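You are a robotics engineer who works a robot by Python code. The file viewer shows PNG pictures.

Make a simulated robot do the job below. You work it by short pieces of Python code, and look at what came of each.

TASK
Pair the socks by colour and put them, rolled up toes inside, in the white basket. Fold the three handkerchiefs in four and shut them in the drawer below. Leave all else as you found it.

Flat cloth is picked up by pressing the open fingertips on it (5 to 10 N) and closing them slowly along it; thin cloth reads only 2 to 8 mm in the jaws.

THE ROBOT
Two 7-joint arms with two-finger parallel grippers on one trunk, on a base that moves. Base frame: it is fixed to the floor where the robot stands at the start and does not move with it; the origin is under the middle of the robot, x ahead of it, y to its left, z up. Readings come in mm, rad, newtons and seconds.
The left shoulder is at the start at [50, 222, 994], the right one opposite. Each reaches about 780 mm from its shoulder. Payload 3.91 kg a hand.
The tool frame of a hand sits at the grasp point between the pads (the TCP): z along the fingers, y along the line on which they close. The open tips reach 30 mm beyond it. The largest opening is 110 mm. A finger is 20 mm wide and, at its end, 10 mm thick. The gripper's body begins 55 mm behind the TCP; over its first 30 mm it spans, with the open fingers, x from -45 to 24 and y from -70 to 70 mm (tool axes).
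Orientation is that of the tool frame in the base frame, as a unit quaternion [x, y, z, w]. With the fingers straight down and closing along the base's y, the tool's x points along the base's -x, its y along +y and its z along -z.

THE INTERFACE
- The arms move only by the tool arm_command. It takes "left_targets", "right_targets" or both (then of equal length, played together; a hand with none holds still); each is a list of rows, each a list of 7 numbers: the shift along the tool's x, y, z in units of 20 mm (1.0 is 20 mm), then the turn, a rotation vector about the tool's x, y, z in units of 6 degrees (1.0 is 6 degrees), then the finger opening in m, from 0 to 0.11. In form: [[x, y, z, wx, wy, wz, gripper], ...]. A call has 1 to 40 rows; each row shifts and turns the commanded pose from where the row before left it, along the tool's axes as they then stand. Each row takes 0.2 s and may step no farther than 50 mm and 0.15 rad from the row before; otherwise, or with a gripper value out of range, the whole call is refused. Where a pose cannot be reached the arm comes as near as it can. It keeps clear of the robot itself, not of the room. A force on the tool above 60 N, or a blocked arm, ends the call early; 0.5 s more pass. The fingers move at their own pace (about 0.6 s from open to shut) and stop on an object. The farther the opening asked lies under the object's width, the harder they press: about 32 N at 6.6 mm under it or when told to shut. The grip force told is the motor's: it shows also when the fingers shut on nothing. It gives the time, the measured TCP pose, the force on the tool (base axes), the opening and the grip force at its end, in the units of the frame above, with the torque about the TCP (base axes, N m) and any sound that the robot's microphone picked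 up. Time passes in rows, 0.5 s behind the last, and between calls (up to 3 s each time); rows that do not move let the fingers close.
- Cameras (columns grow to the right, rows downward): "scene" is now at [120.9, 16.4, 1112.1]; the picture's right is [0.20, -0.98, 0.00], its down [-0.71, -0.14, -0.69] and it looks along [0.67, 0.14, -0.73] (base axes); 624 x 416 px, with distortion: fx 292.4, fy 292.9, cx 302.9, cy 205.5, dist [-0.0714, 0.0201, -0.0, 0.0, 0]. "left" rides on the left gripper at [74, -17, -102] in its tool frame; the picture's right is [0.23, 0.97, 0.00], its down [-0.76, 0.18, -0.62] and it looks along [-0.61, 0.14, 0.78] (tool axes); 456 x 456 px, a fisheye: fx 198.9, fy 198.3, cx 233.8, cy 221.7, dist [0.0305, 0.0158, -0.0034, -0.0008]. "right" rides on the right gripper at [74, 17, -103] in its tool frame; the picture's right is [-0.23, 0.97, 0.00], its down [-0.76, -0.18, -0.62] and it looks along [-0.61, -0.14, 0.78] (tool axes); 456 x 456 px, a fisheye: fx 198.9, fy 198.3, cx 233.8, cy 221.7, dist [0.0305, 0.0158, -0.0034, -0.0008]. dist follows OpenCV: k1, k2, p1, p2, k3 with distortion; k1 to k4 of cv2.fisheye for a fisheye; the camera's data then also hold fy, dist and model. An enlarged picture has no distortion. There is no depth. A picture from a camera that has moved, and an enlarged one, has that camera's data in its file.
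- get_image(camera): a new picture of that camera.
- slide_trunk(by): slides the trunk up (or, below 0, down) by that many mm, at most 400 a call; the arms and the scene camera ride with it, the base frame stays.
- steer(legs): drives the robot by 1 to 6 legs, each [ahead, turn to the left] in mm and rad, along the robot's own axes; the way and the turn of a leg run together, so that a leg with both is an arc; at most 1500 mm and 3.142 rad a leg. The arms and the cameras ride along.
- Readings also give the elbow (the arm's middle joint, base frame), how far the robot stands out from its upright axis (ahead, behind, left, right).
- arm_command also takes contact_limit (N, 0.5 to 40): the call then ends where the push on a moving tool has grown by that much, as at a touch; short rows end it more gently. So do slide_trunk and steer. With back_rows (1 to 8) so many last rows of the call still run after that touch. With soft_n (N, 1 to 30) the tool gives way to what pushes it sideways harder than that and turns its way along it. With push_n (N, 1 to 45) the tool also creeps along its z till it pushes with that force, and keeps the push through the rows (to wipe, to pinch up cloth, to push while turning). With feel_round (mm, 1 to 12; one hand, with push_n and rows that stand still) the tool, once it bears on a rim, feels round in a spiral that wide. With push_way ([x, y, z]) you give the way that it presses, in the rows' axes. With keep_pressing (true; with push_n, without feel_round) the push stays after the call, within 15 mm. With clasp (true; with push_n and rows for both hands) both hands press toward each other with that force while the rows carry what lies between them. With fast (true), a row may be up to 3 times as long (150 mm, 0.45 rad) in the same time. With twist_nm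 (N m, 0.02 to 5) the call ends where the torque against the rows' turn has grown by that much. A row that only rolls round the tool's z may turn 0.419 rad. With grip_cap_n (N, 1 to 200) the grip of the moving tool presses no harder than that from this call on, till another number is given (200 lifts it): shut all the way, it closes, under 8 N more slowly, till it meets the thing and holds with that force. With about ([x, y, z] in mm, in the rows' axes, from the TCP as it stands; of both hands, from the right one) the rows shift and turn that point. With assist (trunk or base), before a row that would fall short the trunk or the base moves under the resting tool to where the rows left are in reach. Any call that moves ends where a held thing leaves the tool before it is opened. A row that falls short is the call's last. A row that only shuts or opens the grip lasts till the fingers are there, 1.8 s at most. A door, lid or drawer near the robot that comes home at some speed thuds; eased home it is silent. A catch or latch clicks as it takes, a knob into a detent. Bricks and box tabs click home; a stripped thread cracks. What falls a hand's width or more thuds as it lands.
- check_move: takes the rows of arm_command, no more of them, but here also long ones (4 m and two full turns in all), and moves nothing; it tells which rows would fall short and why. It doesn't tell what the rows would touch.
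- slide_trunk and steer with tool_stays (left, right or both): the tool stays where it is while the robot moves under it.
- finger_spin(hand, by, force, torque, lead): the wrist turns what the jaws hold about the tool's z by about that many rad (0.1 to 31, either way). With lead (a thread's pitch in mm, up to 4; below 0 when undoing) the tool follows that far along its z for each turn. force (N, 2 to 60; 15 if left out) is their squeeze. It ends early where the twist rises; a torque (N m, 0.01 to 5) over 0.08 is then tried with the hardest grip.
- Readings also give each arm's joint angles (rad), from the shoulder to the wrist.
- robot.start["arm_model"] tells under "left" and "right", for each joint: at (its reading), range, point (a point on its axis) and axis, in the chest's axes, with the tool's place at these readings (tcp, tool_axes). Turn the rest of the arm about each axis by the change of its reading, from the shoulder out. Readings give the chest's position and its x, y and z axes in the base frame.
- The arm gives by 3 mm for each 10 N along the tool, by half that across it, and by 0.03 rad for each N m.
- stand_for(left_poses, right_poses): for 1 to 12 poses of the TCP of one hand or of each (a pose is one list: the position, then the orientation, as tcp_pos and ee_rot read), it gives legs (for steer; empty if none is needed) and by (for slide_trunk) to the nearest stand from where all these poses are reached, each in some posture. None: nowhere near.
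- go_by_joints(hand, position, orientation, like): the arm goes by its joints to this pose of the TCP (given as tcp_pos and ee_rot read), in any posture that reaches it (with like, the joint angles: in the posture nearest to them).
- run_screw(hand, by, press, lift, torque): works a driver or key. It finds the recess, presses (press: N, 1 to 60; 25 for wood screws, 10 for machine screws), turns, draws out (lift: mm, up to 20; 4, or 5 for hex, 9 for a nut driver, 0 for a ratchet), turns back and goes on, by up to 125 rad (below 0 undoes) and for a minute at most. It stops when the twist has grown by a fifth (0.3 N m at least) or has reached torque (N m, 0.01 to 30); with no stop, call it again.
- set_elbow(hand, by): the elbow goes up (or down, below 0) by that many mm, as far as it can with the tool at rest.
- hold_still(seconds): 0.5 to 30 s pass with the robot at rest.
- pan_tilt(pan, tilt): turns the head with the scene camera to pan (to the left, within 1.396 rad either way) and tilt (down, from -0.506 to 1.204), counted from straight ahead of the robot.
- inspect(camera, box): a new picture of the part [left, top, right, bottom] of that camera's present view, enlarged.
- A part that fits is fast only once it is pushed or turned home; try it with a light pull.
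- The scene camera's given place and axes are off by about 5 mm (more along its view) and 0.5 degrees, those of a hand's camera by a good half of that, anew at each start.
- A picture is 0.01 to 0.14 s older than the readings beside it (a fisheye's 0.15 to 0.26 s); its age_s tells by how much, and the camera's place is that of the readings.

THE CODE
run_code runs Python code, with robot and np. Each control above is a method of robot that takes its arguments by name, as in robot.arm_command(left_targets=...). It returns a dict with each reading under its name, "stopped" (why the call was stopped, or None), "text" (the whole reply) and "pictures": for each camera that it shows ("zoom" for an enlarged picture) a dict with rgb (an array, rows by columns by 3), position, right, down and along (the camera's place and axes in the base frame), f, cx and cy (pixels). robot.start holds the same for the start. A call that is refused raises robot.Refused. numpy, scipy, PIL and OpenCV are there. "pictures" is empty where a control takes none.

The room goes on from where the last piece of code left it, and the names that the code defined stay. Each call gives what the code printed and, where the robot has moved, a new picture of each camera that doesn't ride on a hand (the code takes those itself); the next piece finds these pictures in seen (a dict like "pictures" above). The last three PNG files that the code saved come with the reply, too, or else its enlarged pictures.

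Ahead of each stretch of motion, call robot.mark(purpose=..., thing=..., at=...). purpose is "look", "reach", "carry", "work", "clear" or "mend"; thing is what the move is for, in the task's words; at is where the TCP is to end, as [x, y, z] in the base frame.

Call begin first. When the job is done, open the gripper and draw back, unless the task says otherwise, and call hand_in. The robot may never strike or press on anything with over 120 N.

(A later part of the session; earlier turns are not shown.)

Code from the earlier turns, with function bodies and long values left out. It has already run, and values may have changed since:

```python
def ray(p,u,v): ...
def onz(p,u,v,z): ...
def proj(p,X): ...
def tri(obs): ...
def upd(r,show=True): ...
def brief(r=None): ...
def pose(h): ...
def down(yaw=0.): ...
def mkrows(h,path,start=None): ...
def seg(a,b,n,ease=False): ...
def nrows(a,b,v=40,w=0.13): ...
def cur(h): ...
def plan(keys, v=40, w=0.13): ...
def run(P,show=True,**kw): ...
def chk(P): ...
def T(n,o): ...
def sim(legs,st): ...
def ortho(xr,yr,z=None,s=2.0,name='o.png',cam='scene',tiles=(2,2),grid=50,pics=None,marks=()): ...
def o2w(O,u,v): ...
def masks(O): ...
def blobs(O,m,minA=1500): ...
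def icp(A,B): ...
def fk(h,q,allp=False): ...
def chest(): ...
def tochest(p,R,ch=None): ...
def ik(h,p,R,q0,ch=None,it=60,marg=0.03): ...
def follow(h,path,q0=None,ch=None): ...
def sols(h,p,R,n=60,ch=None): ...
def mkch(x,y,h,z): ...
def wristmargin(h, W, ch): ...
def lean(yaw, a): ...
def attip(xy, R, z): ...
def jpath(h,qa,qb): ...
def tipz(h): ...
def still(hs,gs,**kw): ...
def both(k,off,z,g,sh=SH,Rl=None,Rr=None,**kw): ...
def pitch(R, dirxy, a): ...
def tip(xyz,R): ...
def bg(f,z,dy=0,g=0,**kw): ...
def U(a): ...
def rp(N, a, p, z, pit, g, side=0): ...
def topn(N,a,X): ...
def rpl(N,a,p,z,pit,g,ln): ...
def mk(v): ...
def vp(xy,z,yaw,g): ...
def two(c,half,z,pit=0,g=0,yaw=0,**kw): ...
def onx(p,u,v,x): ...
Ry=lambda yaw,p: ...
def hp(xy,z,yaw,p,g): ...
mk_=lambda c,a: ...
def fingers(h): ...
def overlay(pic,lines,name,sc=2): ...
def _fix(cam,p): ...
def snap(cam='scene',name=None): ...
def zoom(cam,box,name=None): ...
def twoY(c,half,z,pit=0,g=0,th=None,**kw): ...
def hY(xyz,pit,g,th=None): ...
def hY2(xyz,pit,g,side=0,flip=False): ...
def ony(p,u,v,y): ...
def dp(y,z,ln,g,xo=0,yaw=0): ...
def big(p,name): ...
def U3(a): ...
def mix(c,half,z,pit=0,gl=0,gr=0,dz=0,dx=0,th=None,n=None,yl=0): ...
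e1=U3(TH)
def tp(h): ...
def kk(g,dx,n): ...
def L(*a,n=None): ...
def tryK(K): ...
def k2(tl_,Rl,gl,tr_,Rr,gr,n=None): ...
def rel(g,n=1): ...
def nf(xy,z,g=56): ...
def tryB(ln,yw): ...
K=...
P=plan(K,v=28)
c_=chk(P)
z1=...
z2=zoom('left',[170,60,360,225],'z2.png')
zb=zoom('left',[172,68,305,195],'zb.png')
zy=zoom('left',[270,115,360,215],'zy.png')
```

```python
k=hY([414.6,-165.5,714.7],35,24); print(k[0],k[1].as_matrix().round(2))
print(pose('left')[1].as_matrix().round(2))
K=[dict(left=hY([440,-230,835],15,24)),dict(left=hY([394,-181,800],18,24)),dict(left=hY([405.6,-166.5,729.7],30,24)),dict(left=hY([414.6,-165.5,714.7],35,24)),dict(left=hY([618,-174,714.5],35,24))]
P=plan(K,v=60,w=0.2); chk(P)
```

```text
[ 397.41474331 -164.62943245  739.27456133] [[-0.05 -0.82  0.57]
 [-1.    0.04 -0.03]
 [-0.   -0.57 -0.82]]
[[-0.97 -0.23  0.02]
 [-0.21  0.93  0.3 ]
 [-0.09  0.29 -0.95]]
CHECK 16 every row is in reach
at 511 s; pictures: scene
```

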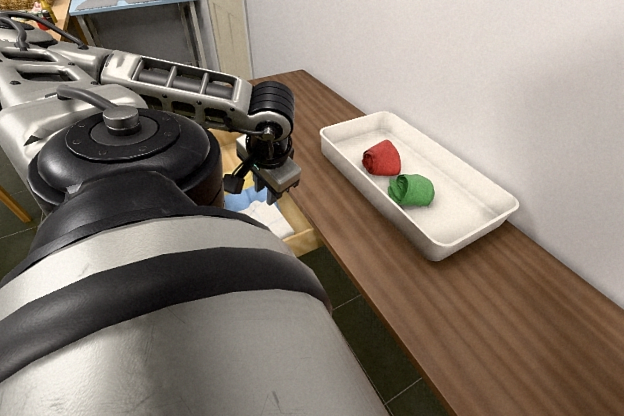

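```python
zb0=zb; z20=z2; zy0=zy
Rp=pitch(dp(-215,800,12,0,0,12)[1],e1[:2],18)
P=plan([dict(left=(tip([565,-215,800],Rp),Rp,0))],v=30); c_=chk(P)
if 'every row' in c_['text']:
    robot.mark(purpose='reach',thing='handkerchiefs',at=[556,-221,828])
    r=run(P)
    pl=snap('left','l1.png'); zb=zoom('left',[70,20,330,260],'zb.png')
    z1=zoom('scene',[215,165,315,255],'z1.png')
```

```text
CHECK 5 every row is in reach
t 512.7 stop None base [308.1, -789.1, -0.07] chest z 1124.6
  left [555.5, -220.3, 827.9] [-0.097, 0.978, 0.083, 0.167] F [-0.8, -1.3, -1.5] open 0.0 grip 13.9 q [1.496, 2.164, -1.963, 1.972, -1.946, 0.81, -2.911]
  right [714.6, -1040.0, 949.1] [-0.69, 0.724, 0.001, 0.002] F [0.2, 1.7, -0.5] open 40.5 grip 0.0 q [1.672, 0.932, -1.648, 1.897, 1.63, -1.552, -0.627]
  > left joints allow a turn about the tool's z of: [0.175, -6.283]
at 513 s; pictures: scene, l1.png, zb.png, z1.png
```

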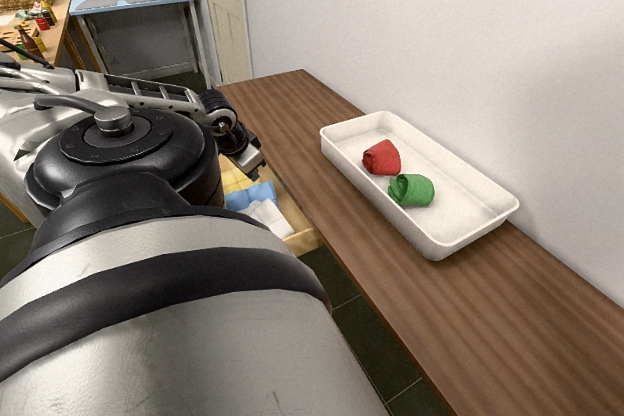

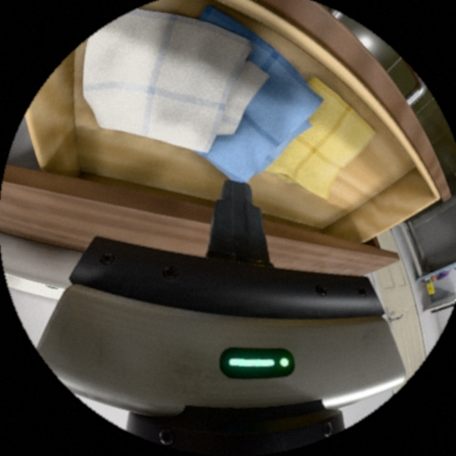

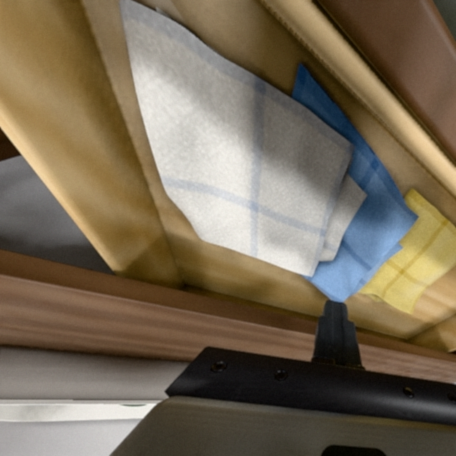

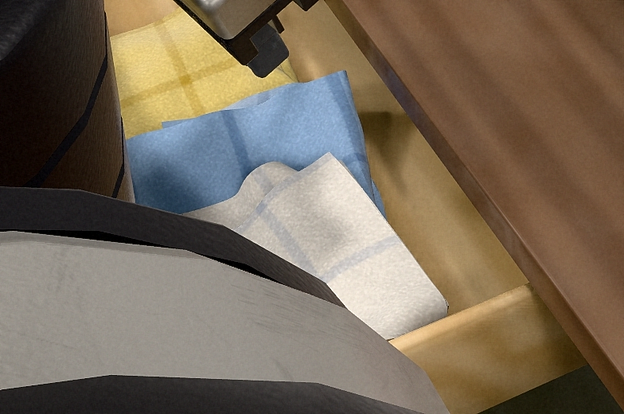

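```python
zw=zoom('left',[170,30,340,200],'zw.png')
T('W farleft',[(z1,329,152),(zb0,279,422),(zb,313,276)])
T('W cross',[(zb0,192,297),(zb,255,207)])
T('W nearleft',[(zb0,370,200),(zb,352,146)])
T('W inner corner',[(zb0,385,266),(zb,367,195)])
T('W bump',[(z1,270,162),(zb0,325,380),(zb,334,259)])
T('W farright',[(z1,447,305),(zb0,65,362),(zb,200,238)])
T('B farleft',[(z1,346,71),(zb,343,303)])
T('B nearleft',[(z20,307,278),(zb,418,215)])
T('Y farleft',[(z20,308,401),(zb,407,312)])
```

```text
W farleft [ 587. -227.  734.] [array([-0.6, -5. ]), array([-3.3, -2.1]), array([ 0.3, -0.7])]
W cross [ 546. -298.  720.] [array([0. , 1.1]), array([-0.1, -0.7])]
W nearleft [ 477. -234.  713.] [array([-1. ,  2.9]), array([ 0.5, -2.3])]
W inner corner [ 497. -206.  715.] [array([-0.3,  1.5]), array([ 0.2, -0.9])]
W bump [ 558. -211.  728.] [array([-0.7, -5.6]), array([-4.1, -1. ]), array([ 0.4, -1.6])]
W farright [ 594. -347.  723.] [array([ 1.8, -5.6]), array([-2.7, -2.6]), array([ 0.2, -1.8])]
B farleft [ 630. -161.  722.] [array([ 0.1, -1.6]), array([-0.2, -0.5])]
B nearleft [ 486. -158.  729.] [array([-0.3,  1.1]), array([ 0.4, -1.1])]
Y farleft [572. -92. 768.] [array([-1.5, -2.4]), array([0.6, 2. ])]
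at 513 s; pictures: zw.png
```

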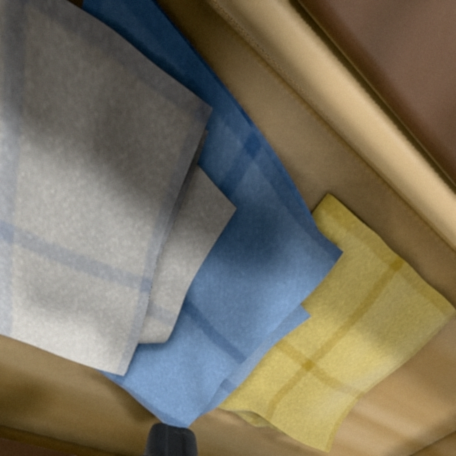

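```python
Rp=pitch(dp(-215,800,8,0,0,14)[1],e1[:2],26)
P=plan([dict(left=(tip([584,-222,745],Rp),Rp,0)),dict(left=(tip([588,-222,716],Rp),Rp,0),n=2)],v=30); c_=chk(P)
if 'every row' in c_['text']:
    robot.mark(purpose='work',thing='handkerchiefs',at=[575,-226,743])
    r=run(P,contact_limit=6)
    print(tp('left'))
    pl=snap('left','l1.png'); z1=zoom('scene',[215,165,315,255],'z1.png')
```

```text
CHECK 4 every row is in reach
t 516.6 stop None base [308.1, -789.1, -0.07] chest z 1121.3
  left [574.8, -225.4, 743.1] [-0.11, 0.966, 0.036, 0.231] F [-2.3, -1.0, -1.8] open 0.0 grip 13.4 q [1.283, 1.909, -2.171, 1.773, -2.054, 0.255, -2.615]
  right [714.6, -1039.9, 949.4] [-0.69, 0.724, 0.001, 0.002] F [-0.5, 0.6, -0.5] open 40.5 grip 0.1 q [1.677, 0.932, -1.644, 1.897, 1.635, -1.559, -0.627]
  > left joints allow a turn about the tool's z of: [1.222, -6.283]
[ 587.95230425 -221.7885258   716.37970533]
at 517 s; pictures: scene, l1.png, z1.png
```

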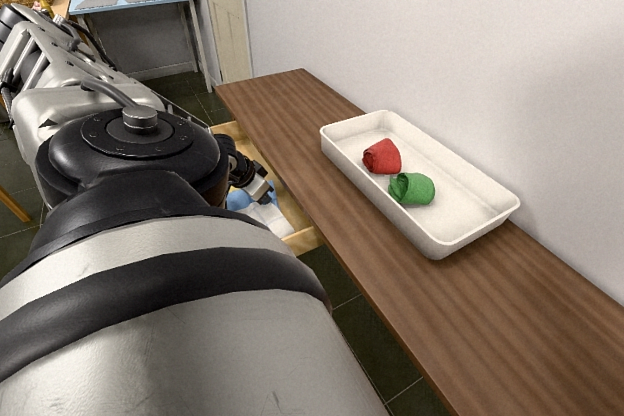

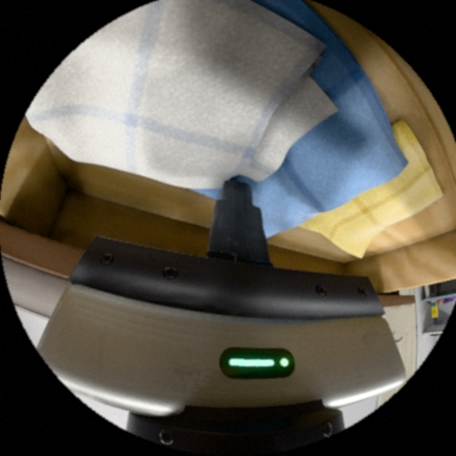

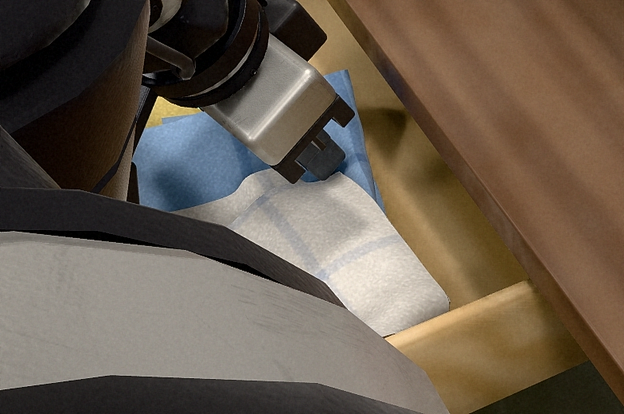

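```python
Rp2=pitch(dp(-215,800,6,0,0,24)[1],e1[:2],24)
K=[dict(left=(tip([578,-223,750],Rp),Rp,0),n=1),dict(left=(tip([540,-215,815],Rp2),Rp2,12)),dict(left=hY([440,-190,830],18,24)),dict(left=hY([398,-172,795],20,24))]
P=plan(K,v=40,w=0.14); c_=chk(P)
if 'every row' in c_['text']:
    robot.mark(purpose='reach',thing='drawer',at=[388,-172,823])
    r=run(P)
    pl=snap('left','l1.png'); z1=zoom('scene',[205,150,335,265],'z1.png')
```

```text
CHECK 14 left hand would fall short: row 3 (row 3: joint 7 at its end (1 is at the shoulder); short by 20.0 mm and 0.035 rad; another posture of the arm reaches the last pose; with assist the robot looks for a place from which the rows are in reach)
at 517 s; pictures: scene
```

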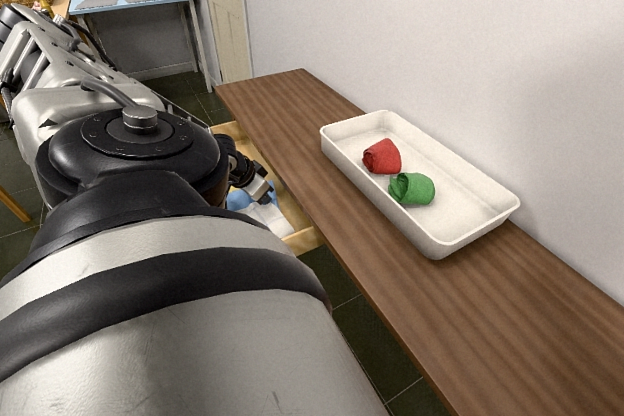

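```python
Rp1=pitch(dp(-215,800,7,0,0,20)[1],e1[:2],24); Rp2=pitch(dp(-215,800,6,0,0,38)[1],e1[:2],20)
K=[dict(left=(tip([577,-223,752],Rp1),Rp1,0),n=1),dict(left=(tip([540,-215,815],Rp2),Rp2,12)),dict(left=hY([440,-190,830],18,24)),dict(left=hY([398,-172,795],20,24))]
P=plan(K,v=40,w=0.14); c_=chk(P)
if 'every row' in c_['text']:
    robot.mark(purpose='reach',thing='drawer',at=[388,-172,823])
    r=run(P)
    pl=snap('left','l1.png'); z1=zoom('scene',[205,150,335,265],'z1.png')
```

```text
CHECK 13 every row is in reach
t 519.8 stop None base [308.1, -789.2, -0.07] chest z 1125.2
  left [387.6, -171.3, 822.1] [-0.678, 0.713, -0.128, 0.12] F [-2.8, -0.2, -0.1] open 25.2 grip 0.1 q [1.342, 2.449, -2.039, 1.665, -1.03, 0.752, -2.688]
  right [714.6, -1040.0, 949.4] [-0.69, 0.724, 0.001, 0.002] F [0.0, -1.0, 0.4] open 40.5 grip 0.0 q [1.67, 0.932, -1.648, 1.897, 1.628, -1.552, -0.627]
  > left joints allow a turn about the tool's z of: [0.349, -6.283]
at 520 s; pictures: scene, l1.png, z1.png
```

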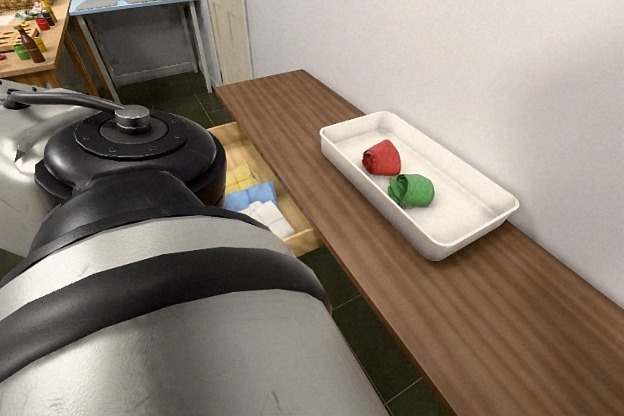

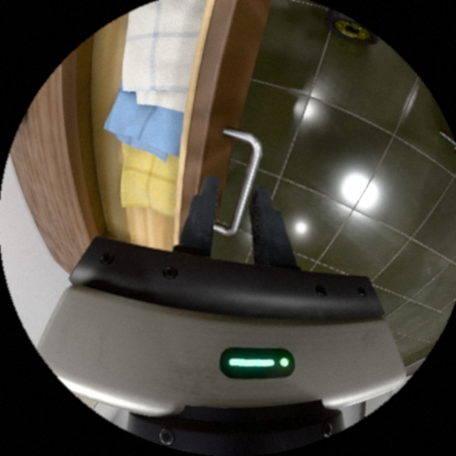

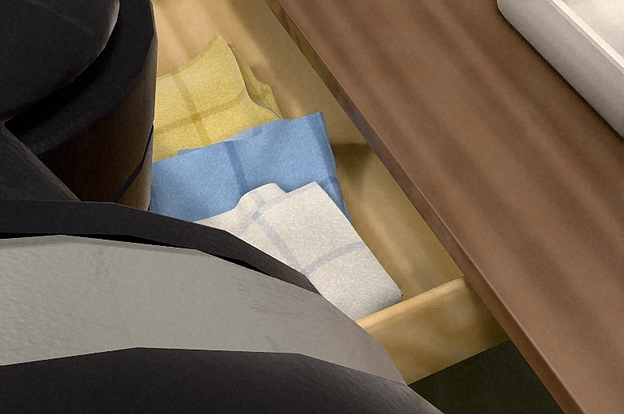

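```python
zc=zoom('left',[85,0,225,225],'zc.png'); zh=zoom('left',[185,105,305,245],'zh.png')
print('bar',onz(pl,257,150,725),onz(pl,247,190,725),onz(pl,237,222,725))
T('Y farleft',[(z1,218,34),(pl,121,206),(z20,308,401)])
T('B farleft',[(z1,322,113),(pl,104,125)])
T('W farleft',[(z1,316,181),(pl,122,88)])
```

```text
bar [ 400.72808597 -188.26618697  725.        ] [ 400.69696986 -140.03021762  725.        ] [403.04902216 -92.18697516 725.        ]
Y farleft [588. -59. 747.] [array([-5.9, -3. ]), array([ 0.1, -0.4]), array([-4.4,  0.7])]
B farleft [ 622. -181.  736.] [array([-0.1,  0.5]), array([-0.2,  0.2])]
W farleft [ 590. -234.  728.] [array([ 0.1, -0.7]), array([ 0.3, -0.2])]
at 520 s; pictures: zc.png, zh.png
```

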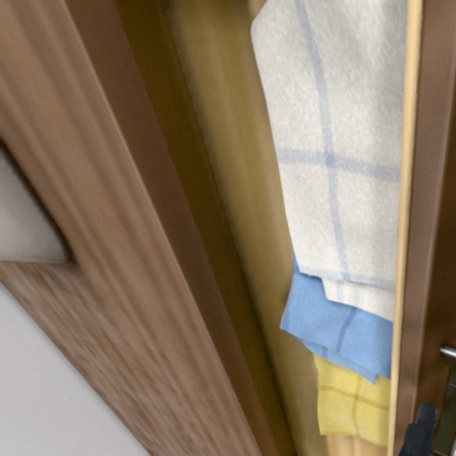

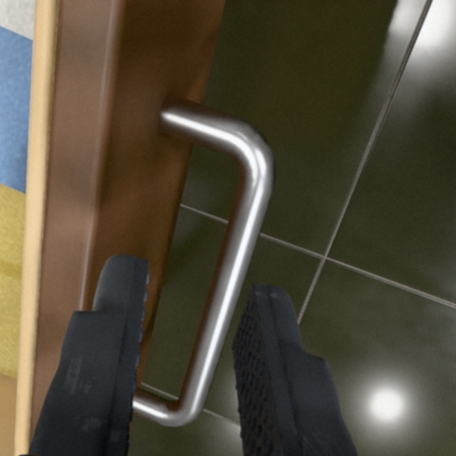

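```python
T('bendR',[(zh,252,148),(z20,384,134)]); T('bendL',[(zh,183,411),(z20,446,214)])
print('far finger inner tip',onz(zh,147,262,tp('left')[2]+4),'near',onz(zh,252,286,tp('left')[2]-4),tp('left'))
```

```text
bendR [ 401. -201.  748.] [array([-2.1,  1. ]), array([ 0.2, -1.4])]
bendL [403. -92. 742.] [array([ 2.3, -1.5]), array([0.3, 1.6])]
far finger inner tip [ 410.03801586 -179.55737457  797.94919061] near [ 383.27888238 -178.6310891   789.94919061] [ 397.95268017 -171.89493191  793.94919061]
at 520 s; pictures: none, as the robot has not moved
```

```python
K=[dict(left=hY([398,-167,752],27,24)),dict(left=hY([405,-166.5,729.7],31,24)),dict(left=hY([413.5,-165.5,715.5],35,24),n=2)]
P=plan(K,v=30); c_=chk(P)
if 'every row' in c_['text']:
    robot.mark(purpose='reach',thing='drawer',at=[397,-165,740])
    r=run(P,contact_limit=10)
    zh=zoom('left',[165,115,315,265],'zh.png')
```

```text
CHECK 5 every row is in reach
t 523.7 stop None base [308.1, -789.1, -0.07] chest z 1123.6
  left [395.8, -164.4, 739.8] [-0.657, 0.693, -0.215, 0.204] F [-2.7, -0.6, -1.4] open 25.2 grip 0.0 q [1.885, 2.552, -2.224, 1.381, -1.072, 0.855, -3.0]
  right [714.5, -1039.9, 949.1] [-0.69, 0.724, 0.001, 0.002] F [-0.6, 0.8, 1.5] open 40.5 grip 0.0 q [1.672, 0.932, -1.646, 1.897, 1.632, -1.553, -0.627]
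  > left joints allow a turn about the tool's z of: [0.0, -6.283]
at 524 s; pictures: scene, zh.png
```

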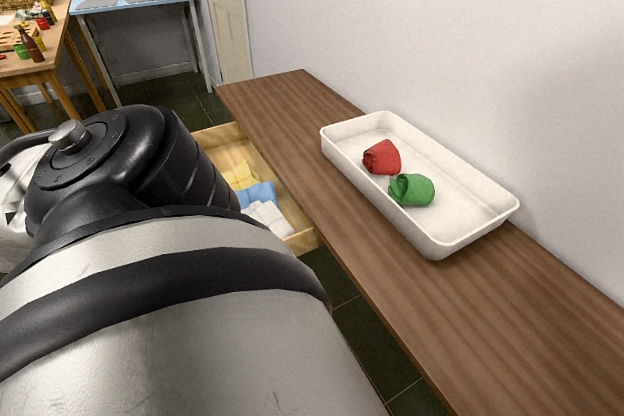

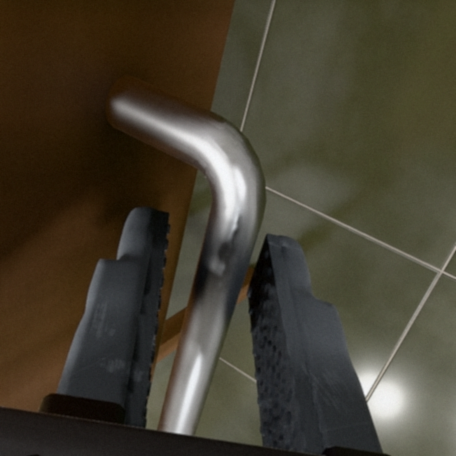

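```python
a0=np.array([414.0,-165.5,715.0]); dv=np.array([203.7,-9.2,-0.2]); dv/=np.linalg.norm(dv)
K=[dict(left=hY(a0,35,0),n=2),dict(left=hY(a0+8*dv,35,0),n=1),dict(left=hY(a0+160*dv,35,0),n=8),dict(left=hY(a0+175*dv,35,0),n=2)]
P=plan(K); c_=chk(P)
if 'every row' in c_['text']:
    robot.mark(purpose='work',thing='drawer',at=[601,-174,739])
    r=run(P)
    print(r['text'][:300])
    pl=snap('left','l1.png'); z1=zoom('scene',[195,95,345,265],'z1.png')
```

```text
CHECK 13 every row is in reach
t 526.8 stop None base [308.1, -789.1, -0.07] chest z 1124.5
  left [566.8, -172.3, 740.3] [-0.661, 0.689, -0.216, 0.205] F [-11.6, -2.2, -1.4] open 11.8 grip 25.0 q [2.005, 2.166, -2.447, 1.417, -1.178, 0.593, -2.546]
  right [714.1, -1040.0, 949.7] [-0.69, 0.724, 0.001, 0.002] F [-0.4, 1.4, 1.8] open 40.5 grip 0.1 q [1.672, 0.932, -1.648, 1.897, 1.63, -1.553, -0.627]
  > left joints allow a turn about the tool's z of: [0.524, -6.283]
time_s: 526.8
left_tcp_pos: [566.8, -172.3, 740.3]
left_ee_rot: [-0.661, 0.689, -0.216, 0.205]
left_wrist_force: [-11.6, -2.2, -1.4]
left_ft_torque: [0.13, -0.08, 0.44]
left_opening: 11.8
left_finger_force: 25.0
left_joint angles: [2.005, 2.166, -2.447, 1.417, -1.178, 0.593, -2.546]
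left_elbow: [255
at 527 s; pictures: scene, l1.png, z1.png
```

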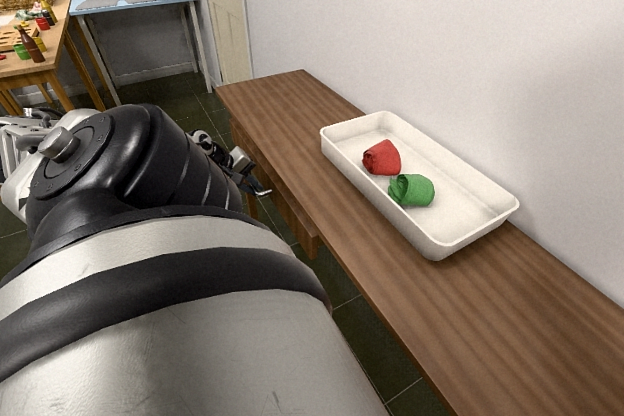

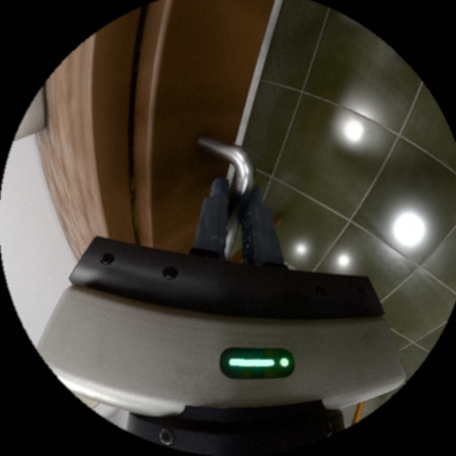

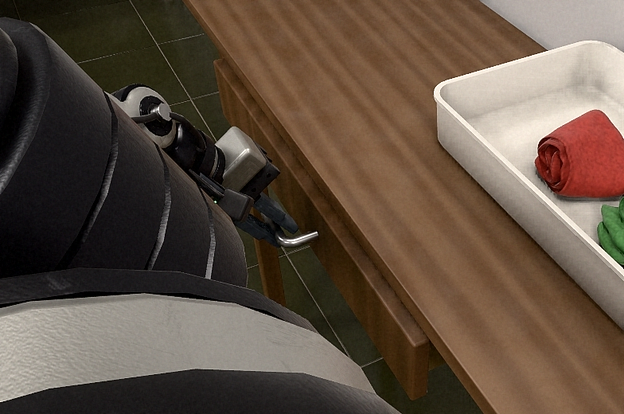

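```python
P=plan([dict(left=hY(a0+214*dv,35,0),n=8)]); c_=chk(P)
if 'every row' in c_['text']:
    robot.mark(purpose='work',thing='drawer',at=[601,-174,739])
    r=run(P,contact_limit=10)
    print([l for l in r['text'].split('\n') if 'sound' in l or 'stop' in l])
    pl=snap('left','l1.png'); z1=zoom('scene',[195,95,345,265],'z1.png')
```

```text
CHECK 8 every row is in reach
t 529.1 stop stopped in row 8 (left hand): the force on the tool changed by as much as was asked; the commanded pose now lies on the row's line, as far along as the tool got base [308.3, -789.1, -0.072] chest z 1124.8
  left [600.4, -173.8, 740.1] [-0.659, 0.688, -0.22, 0.208] F [-5.1, -1.5, -1.8] open 11.8 grip 24.6 q [2.072, 2.079, -2.529, 1.381, -1.164, 0.557, -2.498]
  right [714.5, -1040.2, 949.7] [-0.69, 0.724, 0.001, 0.002] F [-0.3, 0.7, 0.3] open 40.5 grip 0.1 q [1.672, 0.932, -1.648, 1.897, 1.63, -1.552, -0.627]
  > left joints allow a turn about the tool's z of: [0.524, -6.283]
  > heard: thud
  > stopped in row 8 (left hand): the force on the tool changed by as much as was asked; the commanded pose now lies on the row's line, as far along as the tool got
STOPPED stopped in row 8 (left hand): the force on the tool changed by as much as was asked; the commanded pose now lies on the row's line, as far along as the tool got
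["stopped in row 8 (left hand): the force on the tool changed by as much as was asked; the commanded pose now lies on the row's line, as far along as the tool got"]
at 529 s; pictures: scene, l1.png, z1.png
```

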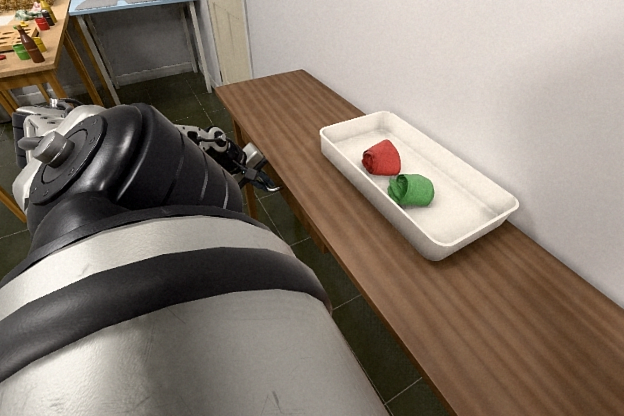

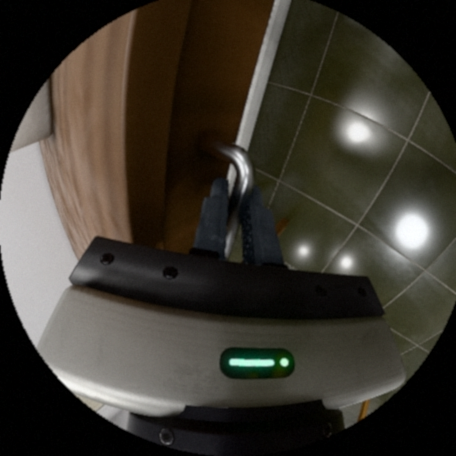

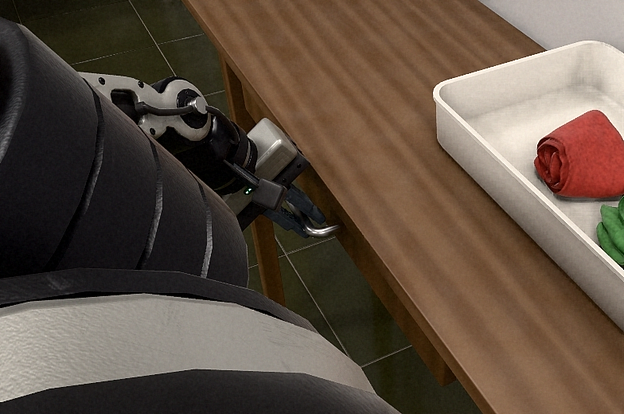

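```python
tl=tp('left'); R0=pose('left')[1]; zax=R0.apply([0,0,1])
K=[dict(left=(tip(tl,R0),R0,24),n=2),dict(left=(tip(tl-45*zax,R0),R0,24),n=2),dict(left=hY([520,-205,820],22,60))]
P=plan(K,v=35); c_=chk(P)
if 'every row' in c_['text']:
    robot.mark(purpose='clear',thing='drawer',at=[509,-204,848])
    r=run(P)
    pl=snap('left','l1.png'); z1=zoom('scene',[195,95,345,275],'z1.png'); z2=zoom('scene',[345,125,455,220],'z2.png')
```

```text
CHECK 7 every row is in reach
t 531.0 stop None base [308.1, -789.1, -0.07] chest z 1124.5
  left [508.9, -204.2, 848.3] [-0.671, 0.716, -0.139, 0.134] F [-0.7, -0.1, -2.0] open 59.8 grip 0.1 q [1.463, 2.311, -1.892, 1.836, -1.372, 0.826, -2.176]
  right [714.4, -1039.9, 949.9] [-0.69, 0.724, 0.001, 0.002] F [0.2, 0.1, 0.0] open 40.5 grip 0.0 q [1.672, 0.932, -1.646, 1.899, 1.63, -1.553, -0.627]
  > left joints allow a turn about the tool's z of: [0.698, -6.283]
at 531 s; pictures: scene, l1.png, z1.png, z2.png
```

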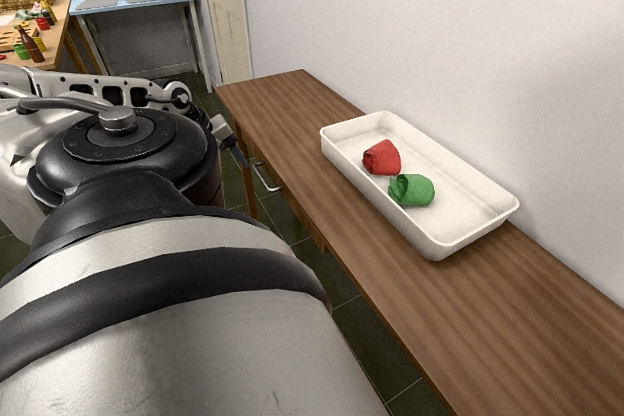

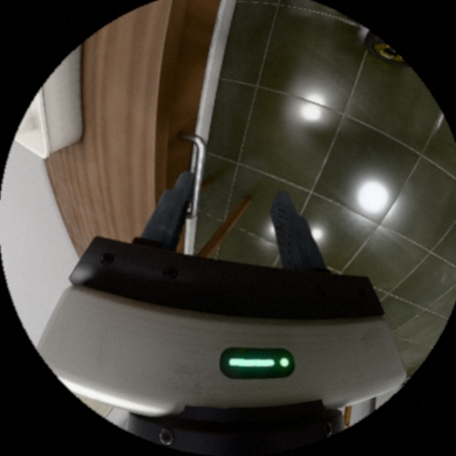

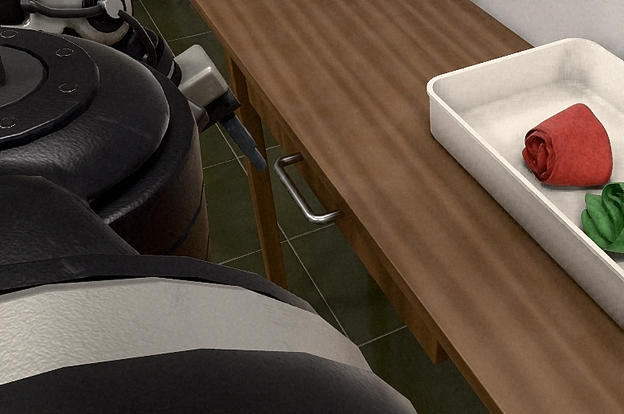

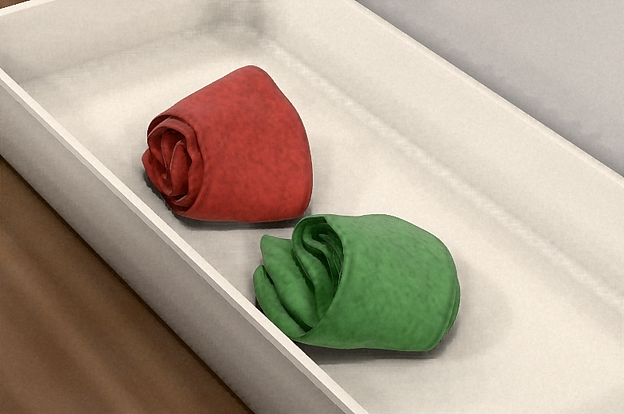

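```python
zh=zoom('left',[165,105,245,185],'zh.png')
print('bar now',onz(pl,200,160,738),onz(z1,300,203,738),'(gripped shut at x=600.4)')
zs=zoom('scene',[215,110,345,265],'zs.png')
```

```text
bar now [ 597.24802086 -185.30806862  738.        ] [ 599.51711729 -177.54181857  738.        ] (gripped shut at x=600.4)
at 531 s; pictures: zh.png, zs.png
```

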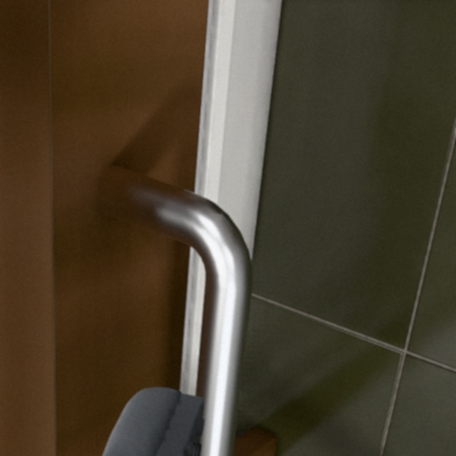

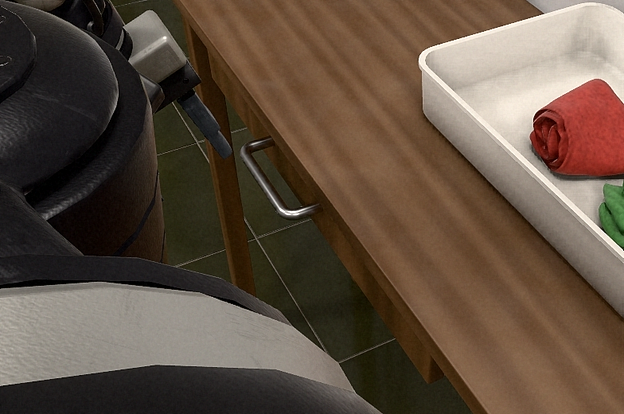

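Request:
hand_in()

```text
Handed in.
```

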